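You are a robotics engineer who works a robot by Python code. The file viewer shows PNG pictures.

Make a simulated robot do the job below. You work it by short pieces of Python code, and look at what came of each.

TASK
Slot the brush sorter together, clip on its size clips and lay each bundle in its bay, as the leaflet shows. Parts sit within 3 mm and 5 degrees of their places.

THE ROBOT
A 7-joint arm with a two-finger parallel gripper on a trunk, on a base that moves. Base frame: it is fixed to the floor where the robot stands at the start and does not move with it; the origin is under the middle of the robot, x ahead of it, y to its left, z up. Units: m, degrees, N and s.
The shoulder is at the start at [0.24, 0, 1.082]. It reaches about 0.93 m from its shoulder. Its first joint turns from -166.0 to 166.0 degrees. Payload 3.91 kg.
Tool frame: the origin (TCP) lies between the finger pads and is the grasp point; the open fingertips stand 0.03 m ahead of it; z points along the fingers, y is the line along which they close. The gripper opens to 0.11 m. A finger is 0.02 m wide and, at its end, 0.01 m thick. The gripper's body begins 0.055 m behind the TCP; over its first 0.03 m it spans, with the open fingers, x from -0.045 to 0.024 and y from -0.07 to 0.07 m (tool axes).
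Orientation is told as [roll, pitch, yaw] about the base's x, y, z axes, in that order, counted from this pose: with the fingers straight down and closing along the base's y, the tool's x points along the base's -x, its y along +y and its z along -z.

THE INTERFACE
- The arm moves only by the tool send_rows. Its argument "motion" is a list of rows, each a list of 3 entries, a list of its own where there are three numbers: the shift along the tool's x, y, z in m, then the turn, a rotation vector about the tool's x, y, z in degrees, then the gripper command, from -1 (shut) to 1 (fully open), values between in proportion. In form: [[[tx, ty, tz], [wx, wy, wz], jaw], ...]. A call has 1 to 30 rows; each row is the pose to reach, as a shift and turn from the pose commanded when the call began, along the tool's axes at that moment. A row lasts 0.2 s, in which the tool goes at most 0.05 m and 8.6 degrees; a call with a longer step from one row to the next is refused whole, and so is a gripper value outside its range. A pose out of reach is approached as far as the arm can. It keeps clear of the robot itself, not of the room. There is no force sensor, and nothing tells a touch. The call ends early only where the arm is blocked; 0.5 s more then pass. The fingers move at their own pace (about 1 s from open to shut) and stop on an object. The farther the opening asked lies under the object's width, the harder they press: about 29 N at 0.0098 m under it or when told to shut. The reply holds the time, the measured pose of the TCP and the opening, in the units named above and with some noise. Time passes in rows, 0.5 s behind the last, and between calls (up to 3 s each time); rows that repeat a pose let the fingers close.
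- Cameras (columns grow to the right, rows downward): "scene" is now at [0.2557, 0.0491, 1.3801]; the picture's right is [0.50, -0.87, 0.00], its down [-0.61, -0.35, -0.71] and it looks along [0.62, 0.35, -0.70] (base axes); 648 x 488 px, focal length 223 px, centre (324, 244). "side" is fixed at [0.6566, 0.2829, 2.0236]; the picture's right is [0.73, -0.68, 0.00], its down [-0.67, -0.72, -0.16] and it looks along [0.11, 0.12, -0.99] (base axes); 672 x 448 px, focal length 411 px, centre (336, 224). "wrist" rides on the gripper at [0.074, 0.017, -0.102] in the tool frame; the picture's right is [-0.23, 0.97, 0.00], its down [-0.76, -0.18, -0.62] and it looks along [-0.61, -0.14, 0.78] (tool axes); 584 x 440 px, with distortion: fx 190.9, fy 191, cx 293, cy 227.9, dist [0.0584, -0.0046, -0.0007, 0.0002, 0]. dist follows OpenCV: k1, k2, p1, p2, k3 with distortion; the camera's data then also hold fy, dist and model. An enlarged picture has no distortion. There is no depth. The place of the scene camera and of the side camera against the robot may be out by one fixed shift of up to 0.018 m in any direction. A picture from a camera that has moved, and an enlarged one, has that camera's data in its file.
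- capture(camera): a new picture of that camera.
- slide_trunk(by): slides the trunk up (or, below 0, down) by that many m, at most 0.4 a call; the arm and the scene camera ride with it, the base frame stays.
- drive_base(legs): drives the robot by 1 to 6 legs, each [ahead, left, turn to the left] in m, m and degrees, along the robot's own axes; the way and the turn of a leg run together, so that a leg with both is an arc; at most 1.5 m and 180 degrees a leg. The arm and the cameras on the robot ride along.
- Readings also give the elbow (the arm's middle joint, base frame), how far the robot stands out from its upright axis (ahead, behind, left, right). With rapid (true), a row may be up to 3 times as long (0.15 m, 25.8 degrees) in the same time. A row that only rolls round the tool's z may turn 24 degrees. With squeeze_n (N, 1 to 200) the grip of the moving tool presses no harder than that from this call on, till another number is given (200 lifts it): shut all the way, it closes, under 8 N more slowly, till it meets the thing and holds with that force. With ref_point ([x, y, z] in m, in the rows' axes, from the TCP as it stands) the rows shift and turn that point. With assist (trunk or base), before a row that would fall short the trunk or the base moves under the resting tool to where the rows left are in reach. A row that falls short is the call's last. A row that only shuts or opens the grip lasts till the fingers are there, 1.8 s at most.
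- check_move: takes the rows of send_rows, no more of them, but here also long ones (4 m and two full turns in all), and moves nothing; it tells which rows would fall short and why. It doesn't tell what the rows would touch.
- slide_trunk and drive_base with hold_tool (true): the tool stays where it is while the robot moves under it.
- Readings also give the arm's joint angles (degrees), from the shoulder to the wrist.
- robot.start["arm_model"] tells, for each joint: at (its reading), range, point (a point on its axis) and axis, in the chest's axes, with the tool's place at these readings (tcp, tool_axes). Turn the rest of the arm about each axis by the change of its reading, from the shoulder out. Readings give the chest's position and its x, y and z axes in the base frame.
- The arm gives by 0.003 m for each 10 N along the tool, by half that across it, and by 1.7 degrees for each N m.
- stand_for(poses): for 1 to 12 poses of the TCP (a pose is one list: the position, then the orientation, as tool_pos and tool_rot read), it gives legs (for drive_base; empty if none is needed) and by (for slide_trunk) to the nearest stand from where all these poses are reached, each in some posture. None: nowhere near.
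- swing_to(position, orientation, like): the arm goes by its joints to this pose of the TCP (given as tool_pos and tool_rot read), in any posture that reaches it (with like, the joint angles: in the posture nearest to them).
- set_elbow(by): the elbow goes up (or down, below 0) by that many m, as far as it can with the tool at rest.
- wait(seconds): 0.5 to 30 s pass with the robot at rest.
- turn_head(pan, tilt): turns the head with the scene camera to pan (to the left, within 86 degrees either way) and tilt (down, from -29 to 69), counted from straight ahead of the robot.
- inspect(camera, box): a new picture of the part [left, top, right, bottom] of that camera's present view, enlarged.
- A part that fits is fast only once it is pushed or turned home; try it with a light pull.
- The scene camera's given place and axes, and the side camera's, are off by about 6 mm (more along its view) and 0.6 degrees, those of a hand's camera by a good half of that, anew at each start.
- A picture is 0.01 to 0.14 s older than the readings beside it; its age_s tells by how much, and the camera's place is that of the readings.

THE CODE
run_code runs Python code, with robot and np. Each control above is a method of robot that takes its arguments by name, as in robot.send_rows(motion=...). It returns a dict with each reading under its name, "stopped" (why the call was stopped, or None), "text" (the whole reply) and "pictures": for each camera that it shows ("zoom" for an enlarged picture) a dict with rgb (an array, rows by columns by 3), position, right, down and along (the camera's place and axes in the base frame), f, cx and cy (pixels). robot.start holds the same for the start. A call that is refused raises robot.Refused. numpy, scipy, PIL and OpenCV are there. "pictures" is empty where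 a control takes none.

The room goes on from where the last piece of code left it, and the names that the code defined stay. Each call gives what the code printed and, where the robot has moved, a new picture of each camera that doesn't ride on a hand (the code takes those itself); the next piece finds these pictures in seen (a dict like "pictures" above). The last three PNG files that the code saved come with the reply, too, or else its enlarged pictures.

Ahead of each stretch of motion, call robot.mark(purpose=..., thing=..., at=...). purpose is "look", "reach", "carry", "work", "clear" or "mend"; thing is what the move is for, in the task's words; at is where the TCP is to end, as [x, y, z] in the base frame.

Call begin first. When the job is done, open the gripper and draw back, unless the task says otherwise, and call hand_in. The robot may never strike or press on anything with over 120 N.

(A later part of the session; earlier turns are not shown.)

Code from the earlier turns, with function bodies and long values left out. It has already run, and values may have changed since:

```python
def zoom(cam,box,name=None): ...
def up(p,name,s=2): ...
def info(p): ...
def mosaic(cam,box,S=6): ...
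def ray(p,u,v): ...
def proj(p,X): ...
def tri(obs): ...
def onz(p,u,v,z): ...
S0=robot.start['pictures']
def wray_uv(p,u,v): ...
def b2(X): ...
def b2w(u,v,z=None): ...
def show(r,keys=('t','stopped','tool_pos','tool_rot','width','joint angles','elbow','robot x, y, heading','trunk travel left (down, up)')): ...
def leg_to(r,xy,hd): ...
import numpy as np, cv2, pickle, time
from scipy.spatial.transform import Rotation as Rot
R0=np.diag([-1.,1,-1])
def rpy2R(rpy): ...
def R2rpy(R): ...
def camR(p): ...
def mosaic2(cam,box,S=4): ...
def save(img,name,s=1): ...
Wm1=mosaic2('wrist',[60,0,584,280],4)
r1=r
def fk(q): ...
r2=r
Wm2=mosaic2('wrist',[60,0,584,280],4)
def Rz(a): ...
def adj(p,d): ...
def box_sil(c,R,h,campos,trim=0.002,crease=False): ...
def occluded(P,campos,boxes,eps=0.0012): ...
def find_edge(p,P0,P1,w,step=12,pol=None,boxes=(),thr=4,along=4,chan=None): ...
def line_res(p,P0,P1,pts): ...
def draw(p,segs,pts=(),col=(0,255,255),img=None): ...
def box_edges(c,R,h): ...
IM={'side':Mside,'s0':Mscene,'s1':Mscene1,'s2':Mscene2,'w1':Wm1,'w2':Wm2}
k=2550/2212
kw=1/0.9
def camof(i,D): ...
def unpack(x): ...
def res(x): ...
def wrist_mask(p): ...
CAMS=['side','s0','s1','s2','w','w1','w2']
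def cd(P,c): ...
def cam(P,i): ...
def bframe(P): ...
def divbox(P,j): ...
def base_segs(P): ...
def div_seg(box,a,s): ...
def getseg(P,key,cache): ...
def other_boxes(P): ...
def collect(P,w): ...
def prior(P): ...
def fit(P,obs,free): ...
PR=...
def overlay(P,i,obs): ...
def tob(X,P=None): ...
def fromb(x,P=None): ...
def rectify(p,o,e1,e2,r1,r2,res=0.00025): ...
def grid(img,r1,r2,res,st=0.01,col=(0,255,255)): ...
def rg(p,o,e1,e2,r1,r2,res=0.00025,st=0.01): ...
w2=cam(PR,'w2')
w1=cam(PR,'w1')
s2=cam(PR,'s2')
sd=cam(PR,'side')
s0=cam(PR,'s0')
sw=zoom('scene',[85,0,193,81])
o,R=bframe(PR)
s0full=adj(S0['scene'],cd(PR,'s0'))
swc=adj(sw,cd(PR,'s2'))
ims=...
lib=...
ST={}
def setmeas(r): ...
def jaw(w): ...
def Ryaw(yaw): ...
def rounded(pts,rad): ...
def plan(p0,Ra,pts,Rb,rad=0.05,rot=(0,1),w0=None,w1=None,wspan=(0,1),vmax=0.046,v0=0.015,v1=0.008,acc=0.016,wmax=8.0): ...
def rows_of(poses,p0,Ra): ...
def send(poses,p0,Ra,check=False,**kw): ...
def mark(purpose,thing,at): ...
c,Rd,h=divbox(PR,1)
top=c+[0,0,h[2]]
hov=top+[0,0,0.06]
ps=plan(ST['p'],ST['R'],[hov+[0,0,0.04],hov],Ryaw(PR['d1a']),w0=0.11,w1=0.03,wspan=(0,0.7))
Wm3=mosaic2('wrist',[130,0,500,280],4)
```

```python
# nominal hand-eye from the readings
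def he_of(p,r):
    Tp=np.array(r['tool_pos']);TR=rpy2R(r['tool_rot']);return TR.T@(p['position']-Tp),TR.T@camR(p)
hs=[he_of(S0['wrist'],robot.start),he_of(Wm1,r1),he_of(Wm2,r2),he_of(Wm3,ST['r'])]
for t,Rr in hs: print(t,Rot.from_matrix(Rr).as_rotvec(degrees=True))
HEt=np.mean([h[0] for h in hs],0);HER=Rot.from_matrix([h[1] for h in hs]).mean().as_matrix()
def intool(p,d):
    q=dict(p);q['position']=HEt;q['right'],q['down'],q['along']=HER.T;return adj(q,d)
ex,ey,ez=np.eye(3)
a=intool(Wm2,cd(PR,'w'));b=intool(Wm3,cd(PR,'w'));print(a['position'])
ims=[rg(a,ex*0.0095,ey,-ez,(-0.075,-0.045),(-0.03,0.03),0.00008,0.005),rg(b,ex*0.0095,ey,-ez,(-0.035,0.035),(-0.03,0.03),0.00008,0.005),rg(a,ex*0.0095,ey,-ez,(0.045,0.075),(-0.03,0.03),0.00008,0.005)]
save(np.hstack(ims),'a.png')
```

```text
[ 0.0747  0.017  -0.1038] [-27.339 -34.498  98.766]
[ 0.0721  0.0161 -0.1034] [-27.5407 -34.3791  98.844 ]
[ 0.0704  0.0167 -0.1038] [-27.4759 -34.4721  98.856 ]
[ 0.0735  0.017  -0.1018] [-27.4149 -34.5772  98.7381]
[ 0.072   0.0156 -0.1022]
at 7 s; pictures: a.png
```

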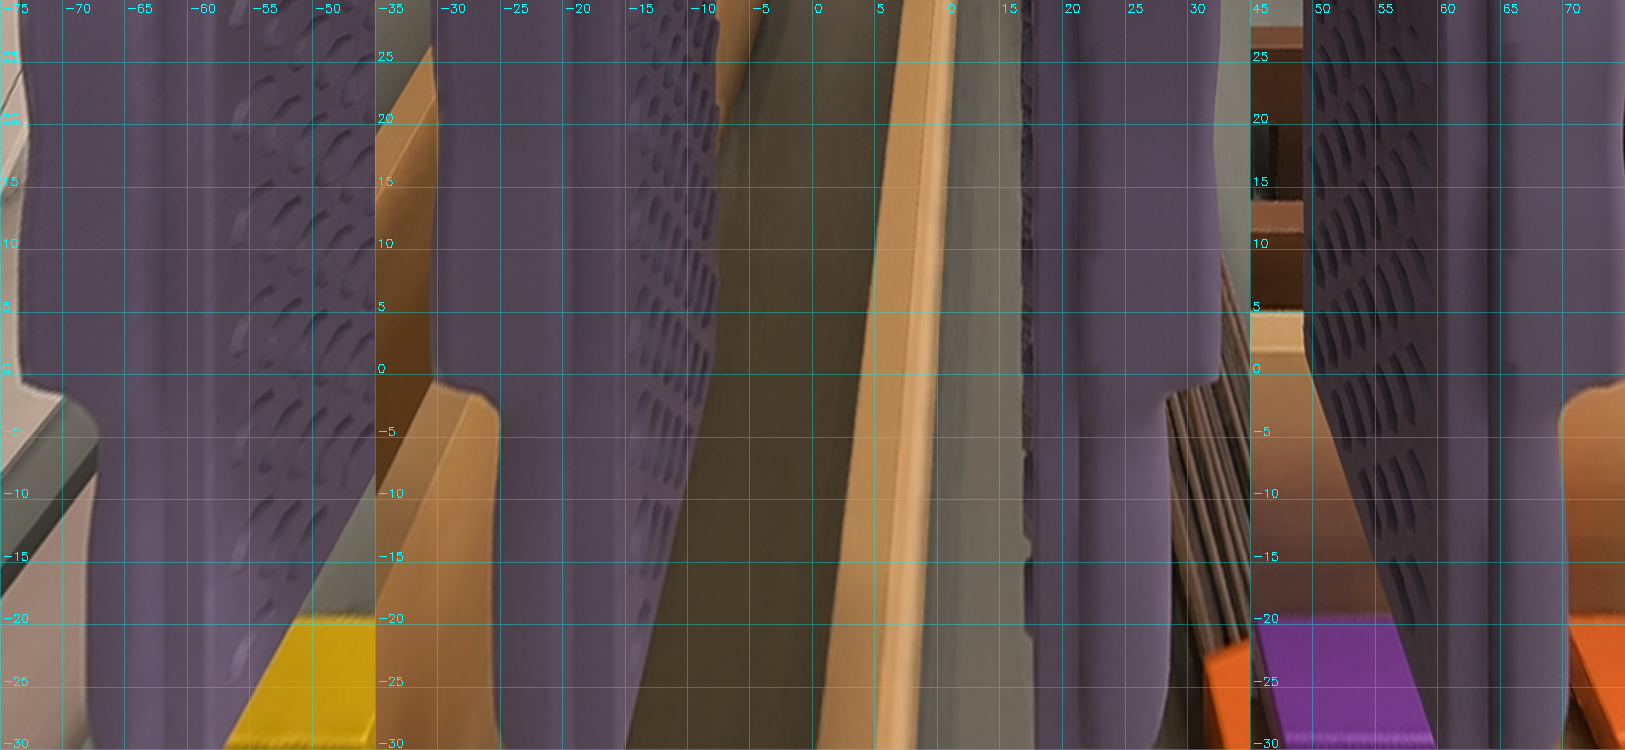

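```python
r3a=ST['r'];r3=robot.wait(seconds=0.5);print(r3a['tool_pos'],r3a['tool_rot'],r3['tool_pos'],r3['tool_rot'],r3['joint angles'],r3['width'],r3['t'])
setmeas(r3)
HEt=np.array([0.0693,0.0140,-0.1015])
def toolcam(p,Tp,TR):
    Rp=camR(p) if 'R0' not in p else p['R0']
    TRa=Rot.from_matrix([TR,Rp@HER.T]).mean().as_matrix()
    q=dict(p);q['R0']=Rp;q['Tp']=np.array(Tp,float);q['TR']=TRa;q['position']=q['Tp']+TRa@HEt;q['right'],q['down'],q['along']=(TRa@HER).T
    return q
IM['w1']=toolcam(Wm1,r1['tool_pos'],rpy2R(r1['tool_rot']))
IM['w2']=toolcam(Wm2,[0.9114,0.186,1.06395],rpy2R(r2['tool_rot']))
Wm3['mask']=wrist_mask(Wm3)
IM['w3']=toolcam(Wm3,r3['tool_pos'],rpy2R(r3['tool_rot']))
# keep the old image alignment as the starting point
PRold=dict(PR)
def rel(p,q):
    R=camR(p);return np.r_[R.T@(q['position']-p['position']),Rot.from_matrix(R.T@camR(q)).as_rotvec()]
for j in range(3): PR['w_%d'%j]=0
for i,old in(('w1',w1),('w2',w2)):
    d=rel(IM[i],old)-cd(PR,'w')
    for j in range(6): PR['%s_%d'%(i,j)]=d[j]
CAMS.append('w3')
for j in range(6): PR['w3_%d'%j]=PR['w2_%d'%j] if j<3 else 0
def prior(P):
    o=[]
    for c in CAMS:
        if c=='w': sg=[.00005]*3+[.004]*3
        elif c[0]=='w': sg=[.0002]*3+[.0007]*3
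        else: sg=[.015]*3+[.01]*3
        o+=list(cd(P,c)/sg)
    return np.array(o)*3
# align w3 first
obs=collect(PR,20);PR,sol=fit(PR,[o_ for o_ in obs if o_[0]=='w3'],['w3_%d'%j for j in range(6)])
save(overlay(PR,'w3',obs),'a.png',0.7);print(cd(PR,'w3'))
```

```text
[0.8228, 0.1432, 0.9402] [-0.1, -0.2, 16.0] [0.8231, 0.1432, 0.9407] [-0.1, -0.2, 16.0] [102.6, 98.7, -81.8, 134.4, -78.3, 89.6, -148.0] 0.0296 7.0
[ 0.001  -0.0007  0.0005  0.0011  0.0018  0.0008]
at 7 s; pictures: scene, side, a.png
```

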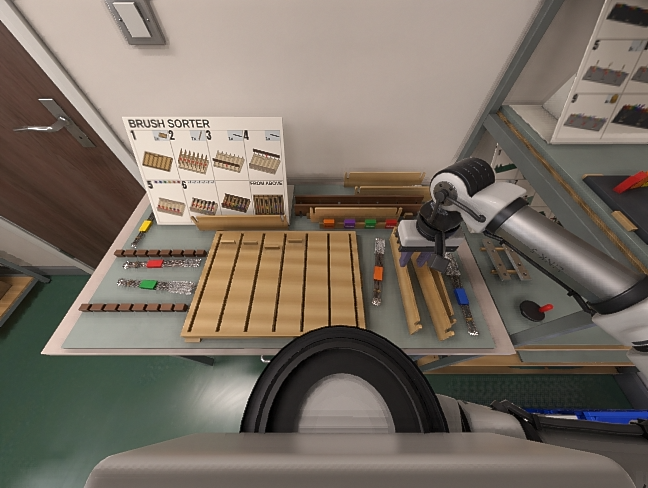

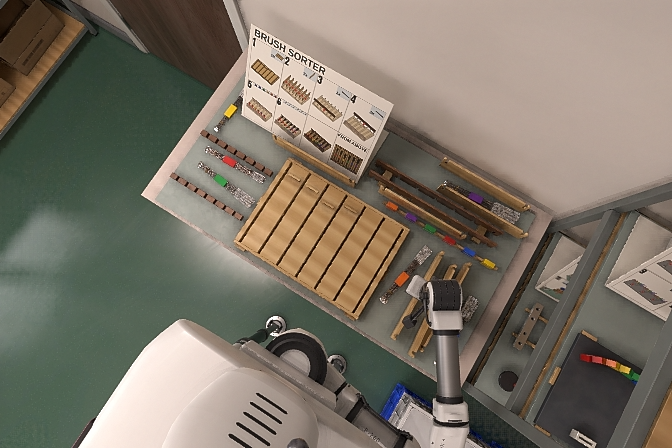

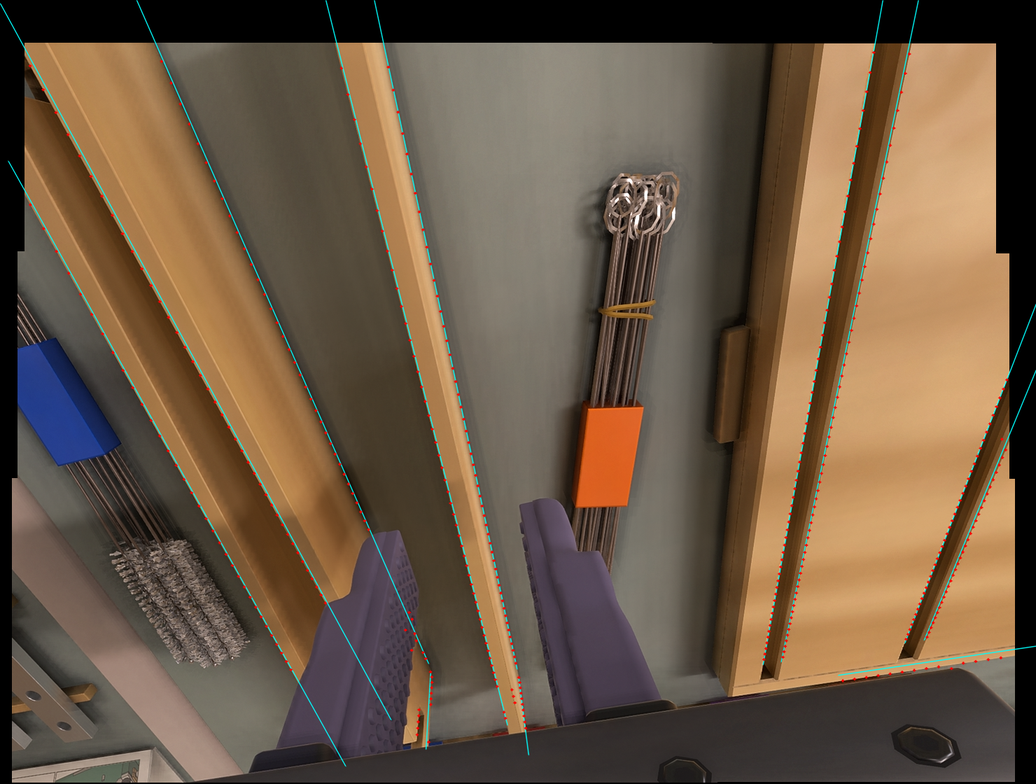

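```python
def wrist_mask(p,w):
    H,W=p['rgb'].shape[:2];q=intool(p,cd(PR,'w'))
    bad=(p['rgb'].sum(2)==0).astype(np.uint8)
    x=(np.arange(W)-p['cx'])/p['f'];y=(np.arange(H)-p['cy'])/p['f']
    bad[y[:,None]>0.205-0.135*x[None,:]]=1
    for s in(-1,1):
        for y1,z0,z1 in((0.012,-0.01,0.0255),(0.017,-0.05,-0.003)):
            P=np.array([[a,s*(w/2+b),c] for a in(-0.0103,0.0103) for b in(0,y1) for c in(z0,z1)])
            cv2.fillConvexPoly(bad,cv2.convexHull(proj(q,P).astype(np.int32)),1)
    return ~(cv2.dilate(bad,np.ones((15,15)))>0)
for i,w in(('w1',.11),('w2',.11),('w3',.0296)): IM[i]['mask']=wrist_mask(IM[i],w)
def fit(P,obs,free,nfev=25):
    sc=np.array([0.1 if (n=='bh' or n[-1]=='a') else 1e-3 for n in free]);x0=np.array([P[n] for n in free])
    ims=set(o_[0] for o_ in obs)
    def raw(x):
        Q=dict(P);Q.update(zip(free,x0+x*sc));cc={i:cam(Q,i) for i in ims};cache={};sg={}
        for i,key,pts in obs:
            if key not in sg: sg[key]=getseg(Q,key,cache)
        return np.concatenate([line_res(cc[i],*sg[key],pts) for i,key,pts in obs])/0.6,prior(Q)
    x=np.zeros(len(free))
    for it in range(3):
        e,pr=raw(x);f0=np.r_[e,pr];J=np.empty((len(f0),len(x)))
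        for j in range(len(x)):
            d=x.copy();d[j]+=1e-3;J[:,j]=(np.r_[raw(d)]-f0)/1e-3
        dx=np.zeros(len(x))
        for k_ in range(25):
            f=f0+J@dx;wt=np.r_[1/(1+f[:len(e)]**2),np.ones(len(pr))]
            A=(J*wt[:,None]).T@J+1e-6*np.eye(len(x));dx=-np.linalg.solve(A,(J*wt[:,None]).T@f0)
        x+=dx
    Q=dict(P);Q.update(zip(free,x0+x*sc));return Q,dict(res=raw(x)[0]*0.6,sd=dict(zip(free,np.sqrt(np.diag(np.linalg.inv(A)))*sc)))
t0=time.time()
for w in (6,4,3):
    obs=collect(PR,w);PR,sol=fit(PR,obs,list(PR));print(w,len(sol['res']),np.median(np.abs(sol['res'])),time.time()-t0)
def report():
    print({k:round(float(v),5) for k,v in PR.items() if '_' not in k and not k[1].isdigit()})
    for c in CAMS: print(c,(cd(PR,c)[:3]*1e3).round(2),np.degrees(cd(PR,c)[3:]).round(3))
    for j in range(1,8): print(j,tob(divbox(PR,j)[0]),round(PR['d%da'%j]-PR['bh'],2))
report()
for i in IM:
    e=np.concatenate([line_res(cam(PR,i),*getseg(PR,key,{}),pts) for ii,key,pts in obs if ii==i]);print(i,len(e),np.median(np.abs(e)))
save(overlay(PR,'w3',obs),'a.png',1)
```

```text
6 4471 0.2651008447322281 4.668397903442383
4 4490 0.2580350466760243 9.23765778541565
3 4390 0.24396802819796692 13.703308343887329
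{'bx': 0.73873, 'by': 0.44791, 'bz': 0.8462, 'bh': 15.60078, 'Lu': 0.20849, 'Lv': 0.1479, 'pitch': 0.06342, 'gw': 0.00849, 'gl': 0.13997, 'zm': 0.82087, 'dl': 0.13849, 'dh': 0.0627, 'dt': 0.00583}
side [-6.86 -9.23  8.95] [ 0.299 -0.168 -0.032]
s0 [ -9.97 -12.01  -2.03] [-0.127 -0.009  0.019]
s1 [-22.12  -5.01  -9.89] [-0.05   0.826 -0.553]
s2 [-11.82  -8.16  -7.27] [-0.146  0.022  0.003]
w [-0.  0.  0.] [ 0.101 -0.025 -0.244]
w1 [-0.11 -0.    0.4 ] [-0.035 -0.038 -0.018]
w2 [-0.14  0.24 -0.5 ] [0.019 0.021 0.   ]
w3 [ 0.24 -0.24  0.1 ] [0.019 0.017 0.01 ]
1 [ 0.317  -0.0018  0.006 ] 0.42
2 [ 0.3728 -0.0156  0.006 ] 4.11
3 [0.3952 0.01   0.006 ] 0.05
4 [0.2102 0.2055 0.006 ] -90.06
5 [0.3542 0.2999 0.006 ] -90.09
6 [0.3242 0.3732 0.006 ] -89.95
7 [-0.1361  0.1745  0.006 ] -89.21
side 894 0.2301626760520762
s0 506 0.15463907447444722
s1 469 0.8277486207037315
s2 785 0.18808169052605803
w1 589 0.32636137411799876
w2 720 0.18539281619247222
w3 427 0.28045032591678043
at 7 s; pictures: a.png
```

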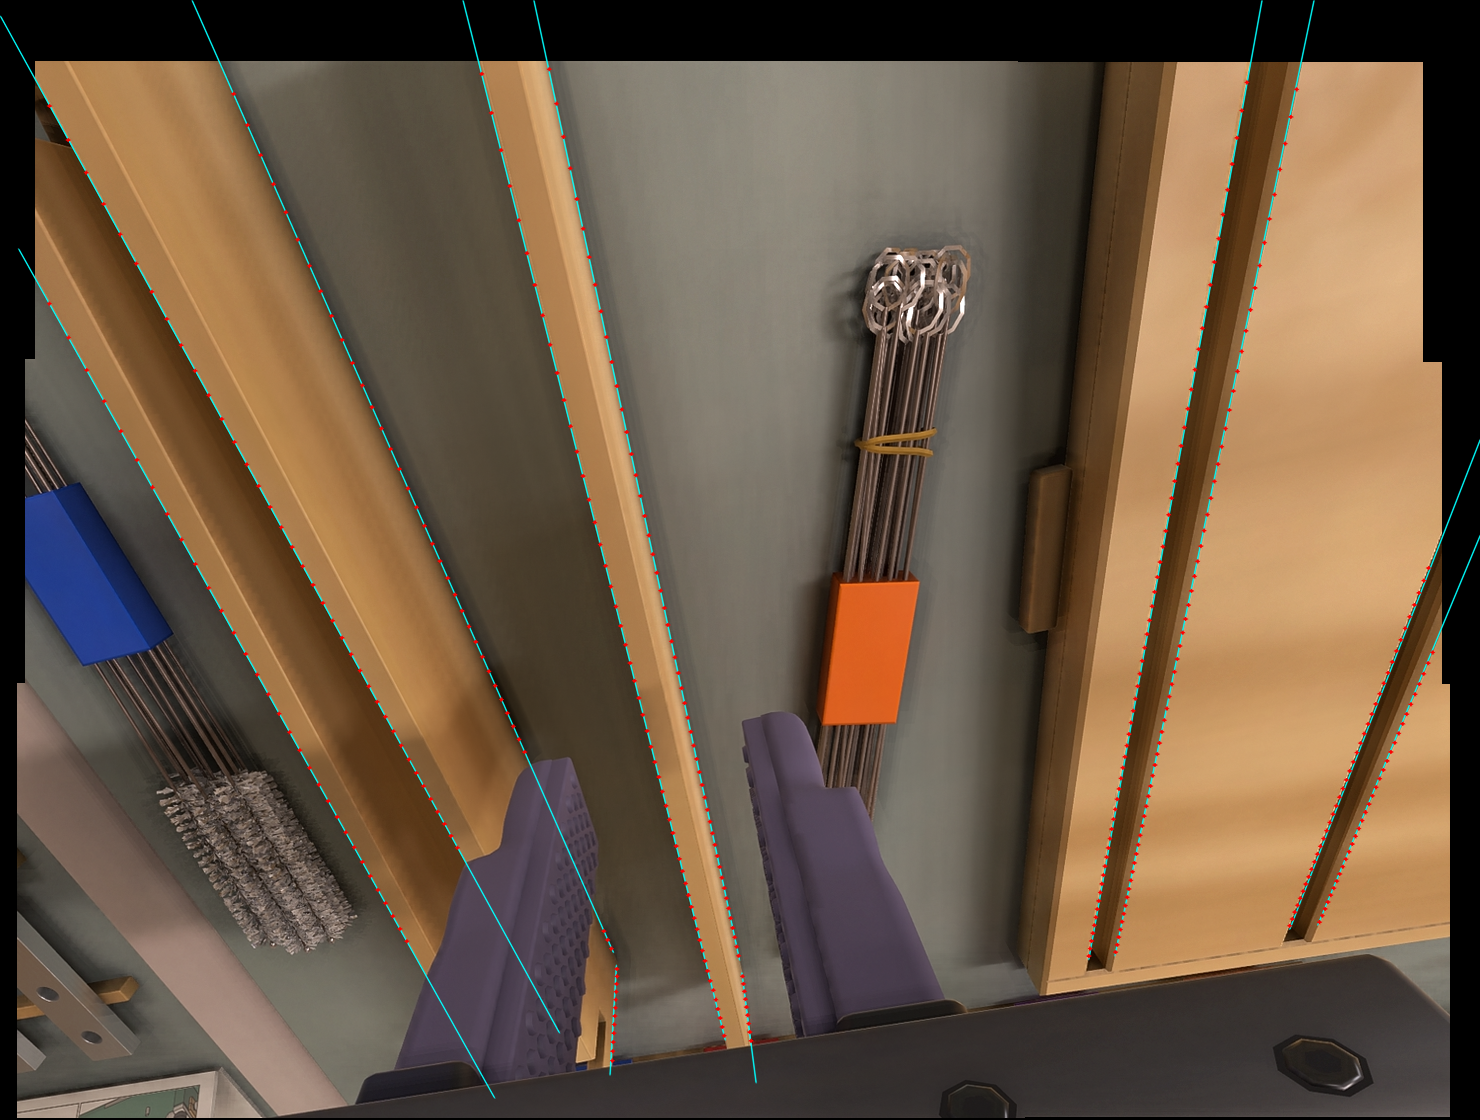

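```python
del IM['s1'];CAMS.remove('s1')
for j in range(6): del PR['s1_%d'%j]
for w in (3,2.5):
    obs=collect(PR,w);PR,sol=fit(PR,obs,list(PR))
report()
def tool_from_cam(p):
    TR=camR(p)@(HER@Rot.from_rotvec(cd(PR,'w')[3:]).as_matrix()).T
    return p['position']-TR@(HEt+HER@cd(PR,'w')[:3]),TR
Tp,TR=tool_from_cam(cam(PR,'w3'));print(tob(Tp),R2rpy(TR),tob(ST['p']))
c,Rd,h=divbox(PR,1);top=c+[0,0,h[2]]
Rg=Ryaw(PR['d1a'])
ps=plan(Tp,TR,[Tp*[0,0,0]+top+[0,0,0.03],top],Rg,rad=0.02,rot=(0,0.6),w1=0.03)
ps+=[(top,Rg,0.0)]
mark('reach','first divider',top)
r=send(ps,Tp,TR)
Wm4=mosaic2('wrist',[130,0,500,280],4);save(Wm4,'a.png')
```

```text
{'bx': 0.73881, 'by': 0.44786, 'bz': 0.84597, 'bh': 15.58257, 'Lu': 0.20861, 'Lv': 0.14794, 'pitch': 0.06342, 'gw': 0.00851, 'gl': 0.14005, 'zm': 0.82075, 'dl': 0.13856, 'dh': 0.06275, 'dt': 0.00579}
side [-7.92 -9.59  8.91] [ 0.281 -0.111 -0.024]
s0 [-10.41 -11.77  -2.06] [-0.12   0.031  0.011]
s2 [-12.03  -8.04  -7.28] [-0.138  0.053  0.004]
w [-0. -0.  0.] [ 0.095 -0.055 -0.249]
w1 [-0.08 -0.    0.39] [-0.034 -0.037 -0.015]
w2 [-0.14  0.25 -0.51] [ 0.018  0.021 -0.   ]
w3 [ 0.21 -0.25  0.12] [0.019 0.014 0.008]
1 [ 0.3171 -0.0018  0.0062] 0.42
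2 [ 0.3729 -0.0156  0.0062] 4.12
3 [0.3953 0.01   0.0062] 0.06
4 [0.2102 0.2056 0.0062] -90.04
5 [0.3544 0.3001 0.0062] -90.05
6 [0.3243 0.3734 0.0062] -89.94
7 [-0.1361  0.1745  0.0062] -89.2
[ 0.3158 -0.0007  0.0945] [-0.1267 -0.2036 16.0146] [ 0.3161 -0.0007  0.0947]
t 8.7 tcp [ 0.3156 -0.0031  0.0377] rot [0.4, 0.4, 16.0] w 0.0048 err mm [-1.5 -1.4  0.2] deg [-0.4  0.4 -0. ] q [102.1, 95.0, -90.6, 135.2, -86.4, 86.0, -147.6] elb [ 0.48 -0.32  0.27] trunk 0.085
at 9 s; pictures: scene, side, a.png
```

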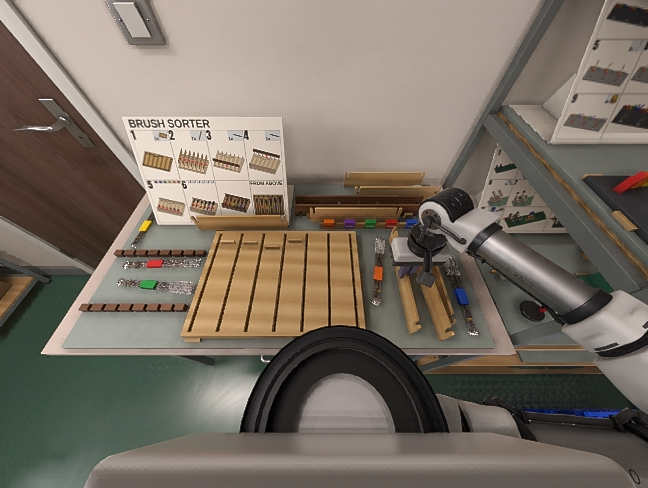

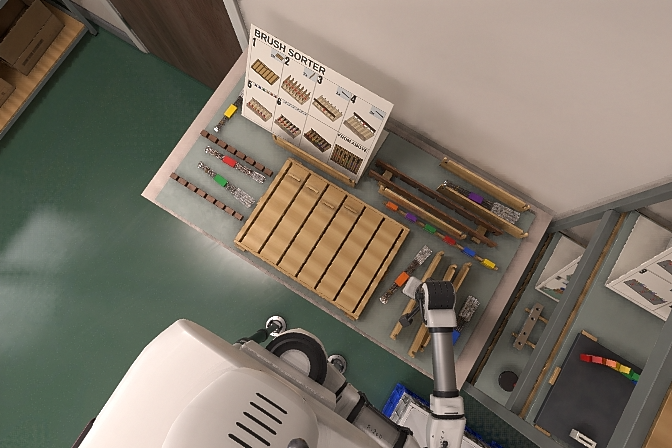

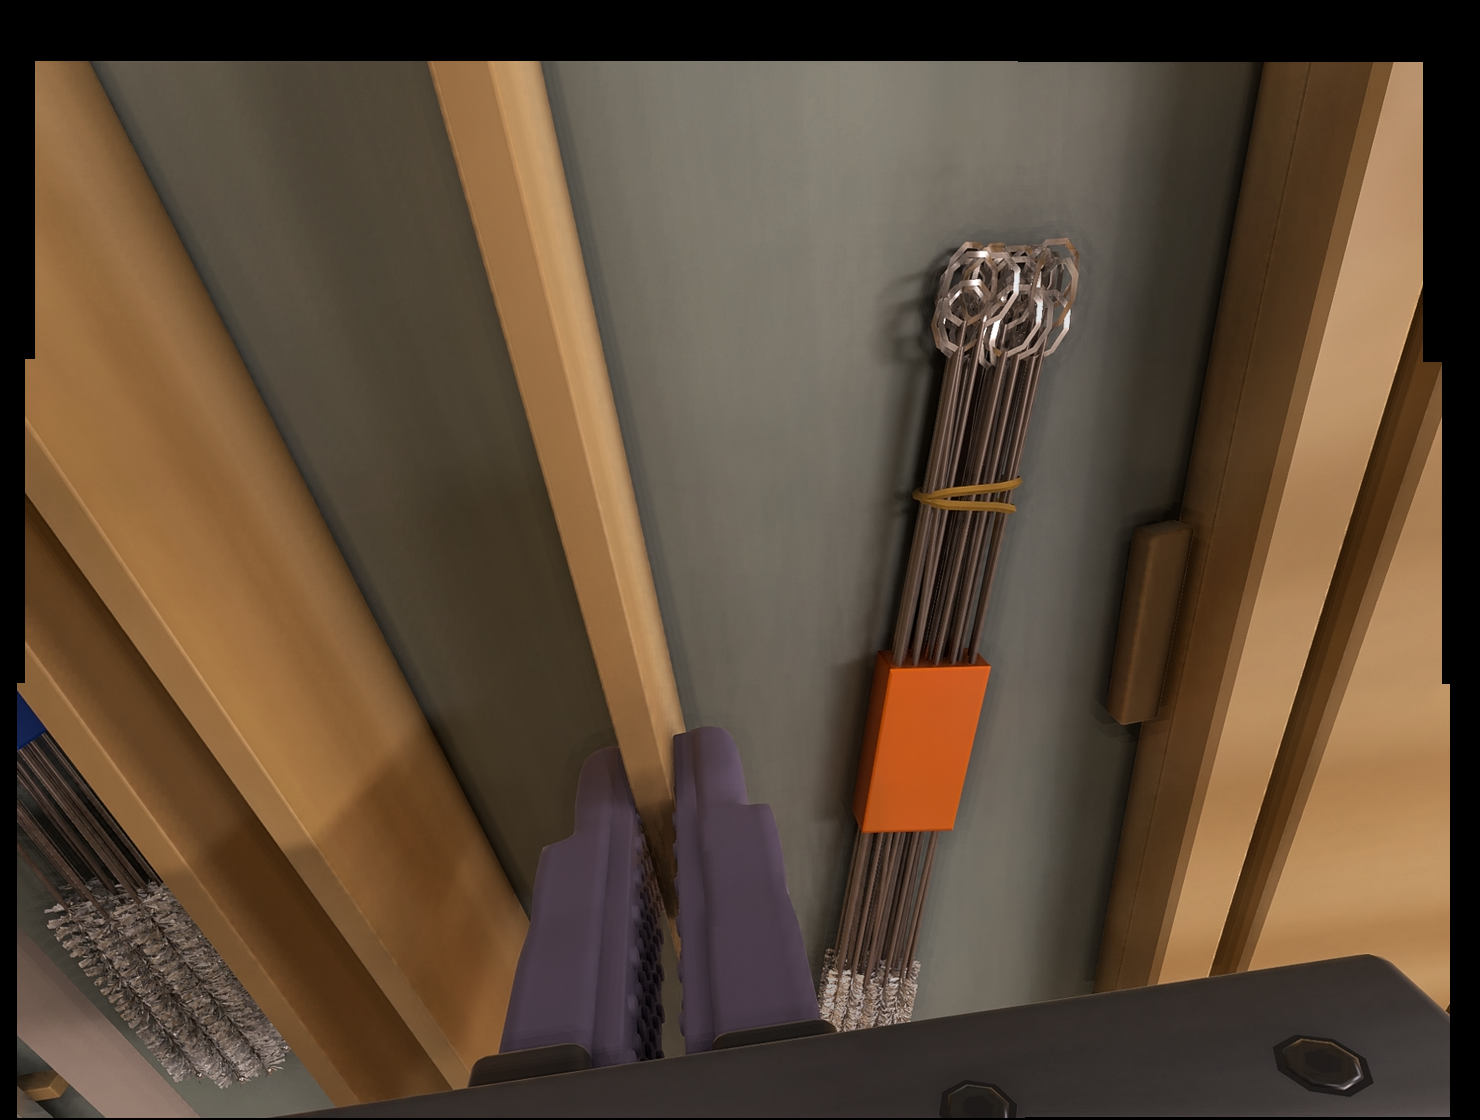

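```python
lib=r'''
def wshot(box=(130,0,500,280),S=4):
    m=mosaic2('wrist',list(box),S);q=toolcam(m,ST['p'],ST['R']);q['mask']=wrist_mask(q,ST['w']);q['w']=ST['w'];return q
def pose_add(c,R,d): return c+d[:3],Rot.from_rotvec(d[3:]).as_matrix()@R
def gn(raw,n,iters=2,sc=None):
    """robust Gauss-Newton; raw(x) -> (edge residuals / sigma, prior residuals)"""
    x=np.zeros(n);sc=np.full(n,1e-3) if sc is None else sc
    for it in range(iters):
        e,pr=raw(x*sc);f0=np.r_[e,pr];J=np.empty((len(f0),n))
        for j in range(n):
            d=x.copy();d[j]+=1e-3;J[:,j]=(np.r_[raw(d*sc)]-f0)/1e-3
        dx=np.zeros(n)
        for k_ in range(30):
            f=f0+J@dx;s2=1+max(0,12-k_)**2*0.25;wt=np.r_[1/(1+f[:len(e)]**2/s2),np.ones(len(pr))]
            A=(J*wt[:,None]).T@J+1e-8*np.eye(n);dx=-np.linalg.solve(A,(J*wt[:,None]).T@f0)
        x+=dx
    return x*sc,np.sqrt(np.diag(np.linalg.inv(A)))*sc,raw(x*sc)[0]
def static_obs(p,w,free_divs,occ):
    """edge points of the base and of the dividers that still stand free"""
    out=[];bx={j:divbox(PR,j) for j in free_divs};o,R=bframe(PR);l=R.T@(p['position']-o)
    allb=list(bx.values())+list(occ)
    for key,(A,B,pol) in base_segs(PR).items():
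        if key[0] in('g','ge') and key[1] in FILLED: continue
        if key[0]=='bu' and l[0]*key[1]>PR['Lu']: continue
        if key[0]=='bv' and l[1]*key[1]>PR['Lv']: continue
        if key[0]=='ge' and l[1]*key[2]<PR['gl']: continue
        pts=find_edge(p,A,B,w,step=20 if key[0]!='ge' else 4,pol=pol,boxes=allb)
        if len(pts): out.append((key,A,B,pts))
    for j,b in bx.items():
        for a,s in box_sil(*b,p['position']):
            if a==1 and s[2]>0: continue
            A,B=div_seg(b,a,s)
            pts=find_edge(p,A,B,w,step=20 if a==0 else 8,boxes=[x for x in allb if x is not b]+other_boxes(PR))
            if len(pts): out.append((('d',j,a,tuple(s)),A,B,pts))
    return out
def register(p,free_divs,occ=(),sg=(0.0004,0.001),ws=(8,4,3),extra=None):
    """refine a camera's pose on the static things"""
    d=np.zeros(6)
    for w in ws:
        ob=static_obs(adj(p,d),w,free_divs,occ)
        if extra: ob+=extra(adj(p,d),w)
        if not ob: return p,[],d
        d0=d.copy()
        def raw(x):
            q=adj(p,d0+x);return np.concatenate([line_res(q,A,B,pts) for k_,A,B,pts in ob])/0.6,3*(d0+x)/np.repeat(sg,3)
        x,sd,e=gn(raw,6);d=d0+x
    print(' reg',p.get('cam'),'n',len(e),'med',np.median(np.abs(e*.6)).round(2),'d',(d[:3]*1e3).round(2),np.degrees(d[3:]).round(2))
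    return adj(p,d),ob,d
def fit_box(cams,box,sg,occ=(),seg=None,ws=(8,4,3),crease=False):
    """pose of one box from its silhouette in the cameras; sg: prior sigmas (along its x,y,z and about them)"""
    seg=seg or div_seg;c0,Rb,h=box;d=np.zeros(6)
    def B(d): return c0+Rb@d[:3],Rb@Rot.from_rotvec(d[3:]).as_matrix(),h
    for w in ws:
        ob=[];b=B(d)
        for ci,p in enumerate(cams):
            for a,s in box_sil(*b,p['position']):
                if a==1 and s[2]>0 and seg is div_seg: continue
                sgm=seg(b,a,s)
                if sgm is None: continue
                pts=find_edge(p,*sgm,w*(1.5 if p.get('cam')=='wrist' else 0.7),step=16 if a==0 else 6,boxes=occ)
                if len(pts): ob.append((ci,a,s,pts))
        d0=d.copy()
        def raw(x):
            b=B(d0+x);return np.concatenate([line_res(cams[ci],*seg(b,a,s),pts) for ci,a,s,pts in ob])/0.6,3*(d0+x)/np.array(sg)
        x,sd,e=gn(raw,6);d=d0+x
    print(' box n',len(e),'med',np.median(np.abs(e*.6)).round(2),'d',(d[:3]*1e3).round(2),np.degrees(d[3:]).round(2),'sd',(sd[:3]*1e3).round(2),np.degrees(sd[3:]).round(2))
    return B(d),ob
def wcam(q): return adj(q,cd(PR,'w'))
def bpose(box,Rref=None):
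    o,R=bframe(PR);Rref=R@Rz(90) if Rref is None else Rref
    return (tob(box[0])*1e3).round(2),(Rot.from_matrix(box[1]@Rref.T).as_rotvec(degrees=True)@R).round(2)
def in_hand(box,Tp,TR): return TR.T@(box[0]-Tp),TR.T@box[1],box[2]
def at_tool(hb,Tp,TR): return Tp+TR@hb[0],TR@hb[1],hb[2]
def tool_for(hb,c,R):
    TR=R@hb[1].T;return c-TR@hb[0],TR
'''
exec(lib);open('lib4.py','w').write(lib)
FILLED=[]
q=toolcam(Wm4,ST['p'],ST['R']);q['mask']=wrist_mask(q,ST['w'])
p,ob,d=register(wcam(q),[2,3],occ=[divbox(PR,1)])
Tp,TR=tool_from_cam(p);print(tob(Tp),R2rpy(TR))
b,ob2=fit_box([p],divbox(PR,1),[.0001,.003,.0001,.02,.0003,.02])
print(bpose(b))
HB=in_hand(b,Tp,TR);print(HB[0],Rot.from_matrix(HB[1]@R0.T).as_rotvec(degrees=True))
save(draw(p,[o_[1:3] for o_ in ob]+[div_seg(b,a,s) for _,a,s,_ in ob2],[o_[3] for o_ in ob+ob2]),'a.png',0.8)
```

```text
reg wrist n 224 med 0.13 d [-0.43  0.59 -0.48] [-0.05 -0.01 -0.  ]
[ 0.3161 -0.003   0.0385] [ 0.3468  0.2753 16.0269]
 box n 65 med 0.07 d [-0.    1.99  0.  ] [0.69 0.   0.03] sd [0.03 0.03 0.03] [0.02 0.01 0.03]
(array([315.15,  -1.78,   6.15]), array([-0.  ,  0.69,  0.44]))
[-0.0013  0.0008  0.0324] [-0.3454 -0.2754 -0.0011]
at 9 s; pictures: a.png
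```

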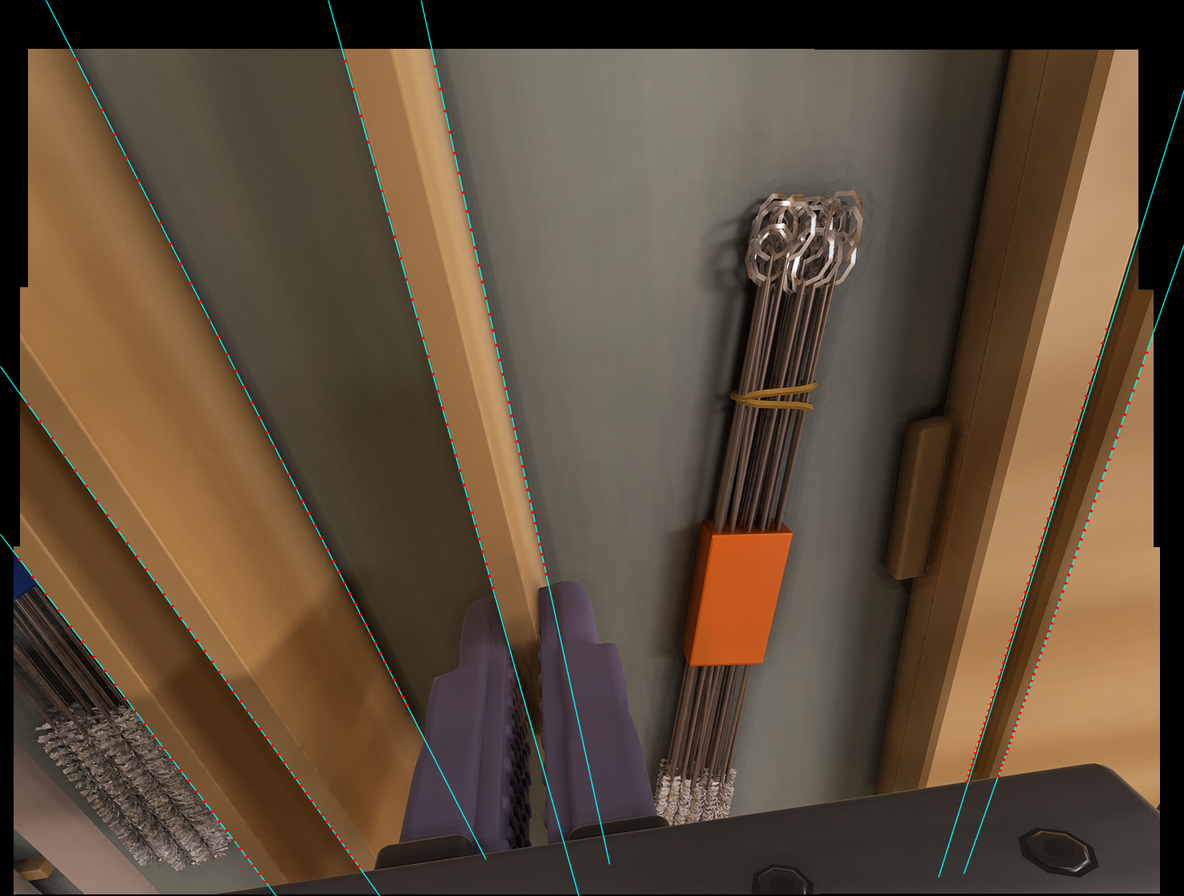

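```python
def groove_pose(g,clear,HB):
    o,R=bframe(PR);Rt=R@Rz(90)
    if (Rt@HB[1].T@ex)@R[:,1]>0: Rt=R@Rz(-90)
    return tool_for(HB,fromb([(g-3)*PR['pitch'],0,clear+PR['dh']/2]),Rt)
P1,R1=groove_pose(0,0.010,HB);print(tob(P1),R2rpy(R1))
zc=P1[2]+0.045
ps=plan(Tp,TR,[np.r_[Tp[:2],zc],np.r_[P1[:2],zc],P1],R1,rad=[0.05,0.04],rot=(0.15,0.8),w1=0.0,v1=0.005,acc=0.012)
print(len(ps));send(ps,Tp,TR,check=True)
mark('carry','first divider',P1-[0,0,0.024])
r=send(ps,Tp,TR)
Wm5=wshot((100,0,584,280));Ms5=mosaic2('scene',[150,170,380,350],6);Md5=mosaic2('side',[220,130,420,330],6)
save(Wm5,'a.png',0.8);save(Ms5,'b.png')
```

```text
[-0.1897 -0.0012  0.0738] [-0.3454  0.2754 15.5806]
16
every row is in reach
t 12.4 tcp [-0.1887 -0.0017  0.0705] rot [-0.4, 0.3, 15.8] w 0.0048 err mm [ 0.9 -0.5 -3.2] deg [-0.02 -0.05  0.22] q [11.6, 106.6, -93.8, 119.3, -76.8, 79.1, -74.4] elb [0.16 0.07 0.34] trunk 0.085
at 12 s; pictures: scene, side, a.png, b.png
```

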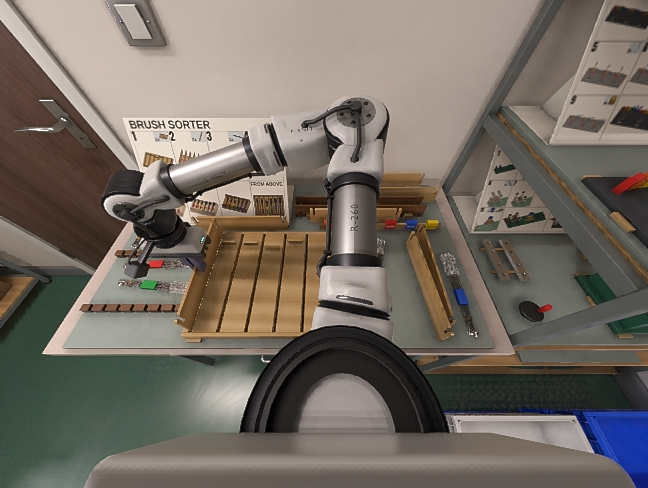

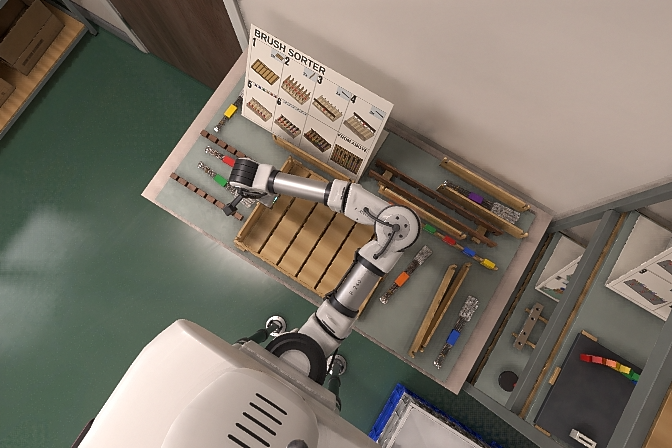

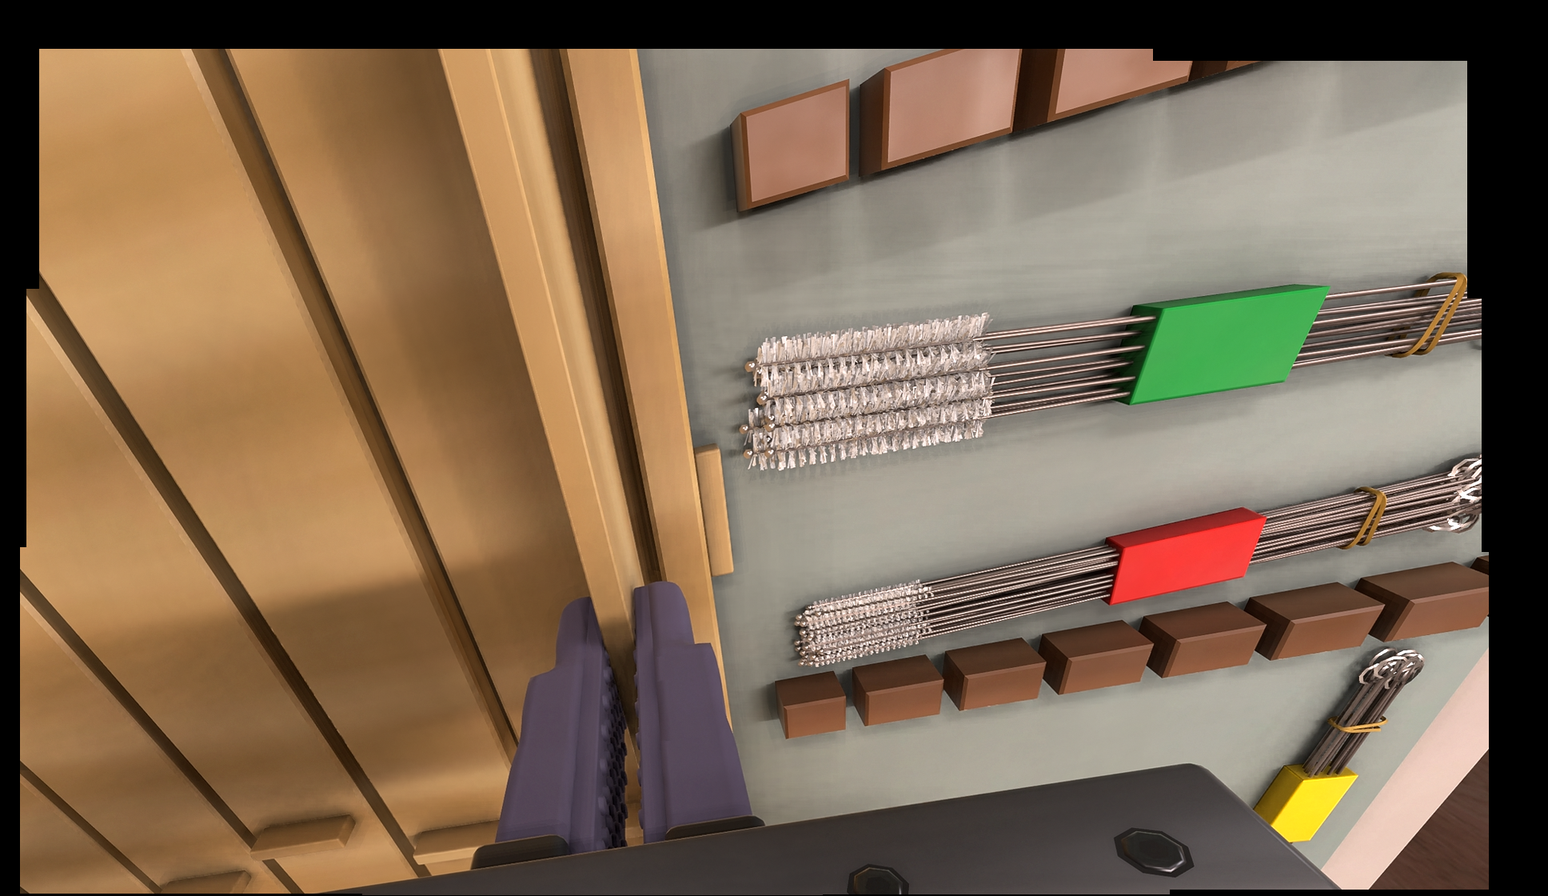

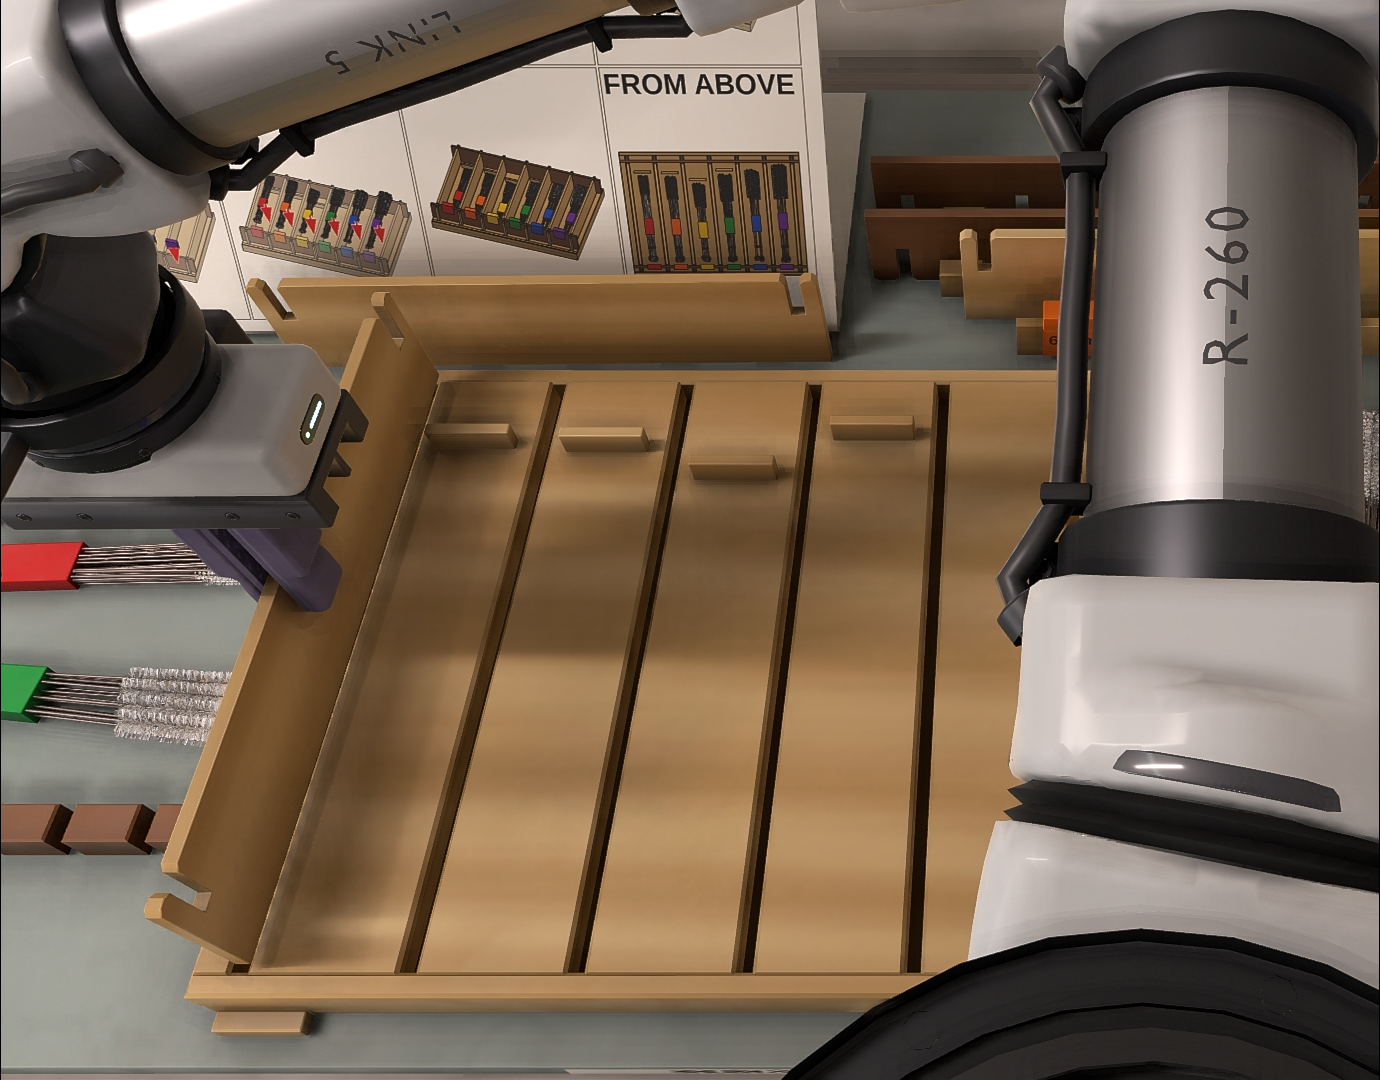

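```python
for i in IM: IM[i]['free']=[1,2,3,4,5,6,7];IM[i]['filled']=[];IM[i]['occ']=[]
def addw(name,q,free,occ,d=None):
    q['free']=list(free);q['filled']=list(FILLED);q['occ']=[(tob(b[0]),b[1],b[2]) for b in occ];IM[name]=q;CAMS.append(name)
    for j in range(6): PR['%s_%d'%(name,j)]=0 if d is None else d[j]
def collect(P,w):
    global FILLED
    keep=FILLED;obs=[]
    for i in IM:
        FILLED=IM[i]['filled']
        for key,A,B,pts in static_obs(cam(P,i),w,IM[i]['free'],[(fromb(b[0]),b[1],b[2]) for b in IM[i]['occ']]): obs.append((i,key,pts))
    FILLED=keep;return obs
addw('w4',q,[2,3],[b],d)
hb=at_tool(HB,ST['p'],ST['R'])
p5,ob,d=register(wcam(Wm5),[],occ=[hb],sg=(0.003,0.001),ws=(20,10,4))
Tp,TR=tool_from_cam(p5);hb=at_tool(HB,Tp,TR)
addw('w5',Wm5,[],[hb],d)
for w in (4,3,2.5):
    obs=collect(PR,w);PR,sol=fit(PR,obs,list(PR))
report();print(np.median(np.abs(sol['res'])))
save(overlay(PR,'w5',obs),'a.png',0.8)
```

```text
reg wrist n 252 med 0.33 d [-2.56  1.81 -1.37] [-0.01 -0.02  0.03]
{'bx': 0.73864, 'by': 0.44931, 'bz': 0.84376, 'bh': 15.57609, 'Lu': 0.20993, 'Lv': 0.14877, 'pitch': 0.06368, 'gw': 0.00861, 'gl': 0.14107, 'zm': 0.81892, 'dl': 0.13928, 'dh': 0.06315, 'dt': 0.00575}
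side [ -9.8  -10.18   4.88] [ 0.279 -0.059 -0.035]
s0 [-12.04 -10.37  -4.77] [-0.114  0.093 -0.026]
s2 [-13.03  -7.42  -8.68] [-0.126  0.085 -0.014]
w [-0. -0. -0.] [ 0.083 -0.133 -0.283]
w1 [ 0.13 -0.08  0.28] [-0.005 -0.018 -0.018]
w2 [ 0.    0.35 -0.55] [0.01  0.057 0.016]
w3 [ 0.24 -0.54  0.44] [0.026 0.029 0.008]
w4 [-0.31  0.06  0.08] [-0.014 -0.046 -0.018]
w5 [-0.07  0.21 -0.24] [-0.014 -0.026  0.002]
1 [ 0.3189 -0.0018  0.0067] 0.42
2 [ 0.375  -0.0158  0.0067] 4.13
3 [0.3976 0.0101 0.0067] 0.09
4 [0.2115 0.2065 0.0067] -90.01
5 [0.3565 0.3016 0.0067] -90.03
6 [0.3261 0.3753 0.0067] -89.91
7 [-0.1365  0.1751  0.0067] -89.18
0.23439806623293266
at 12 s; pictures: a.png
```

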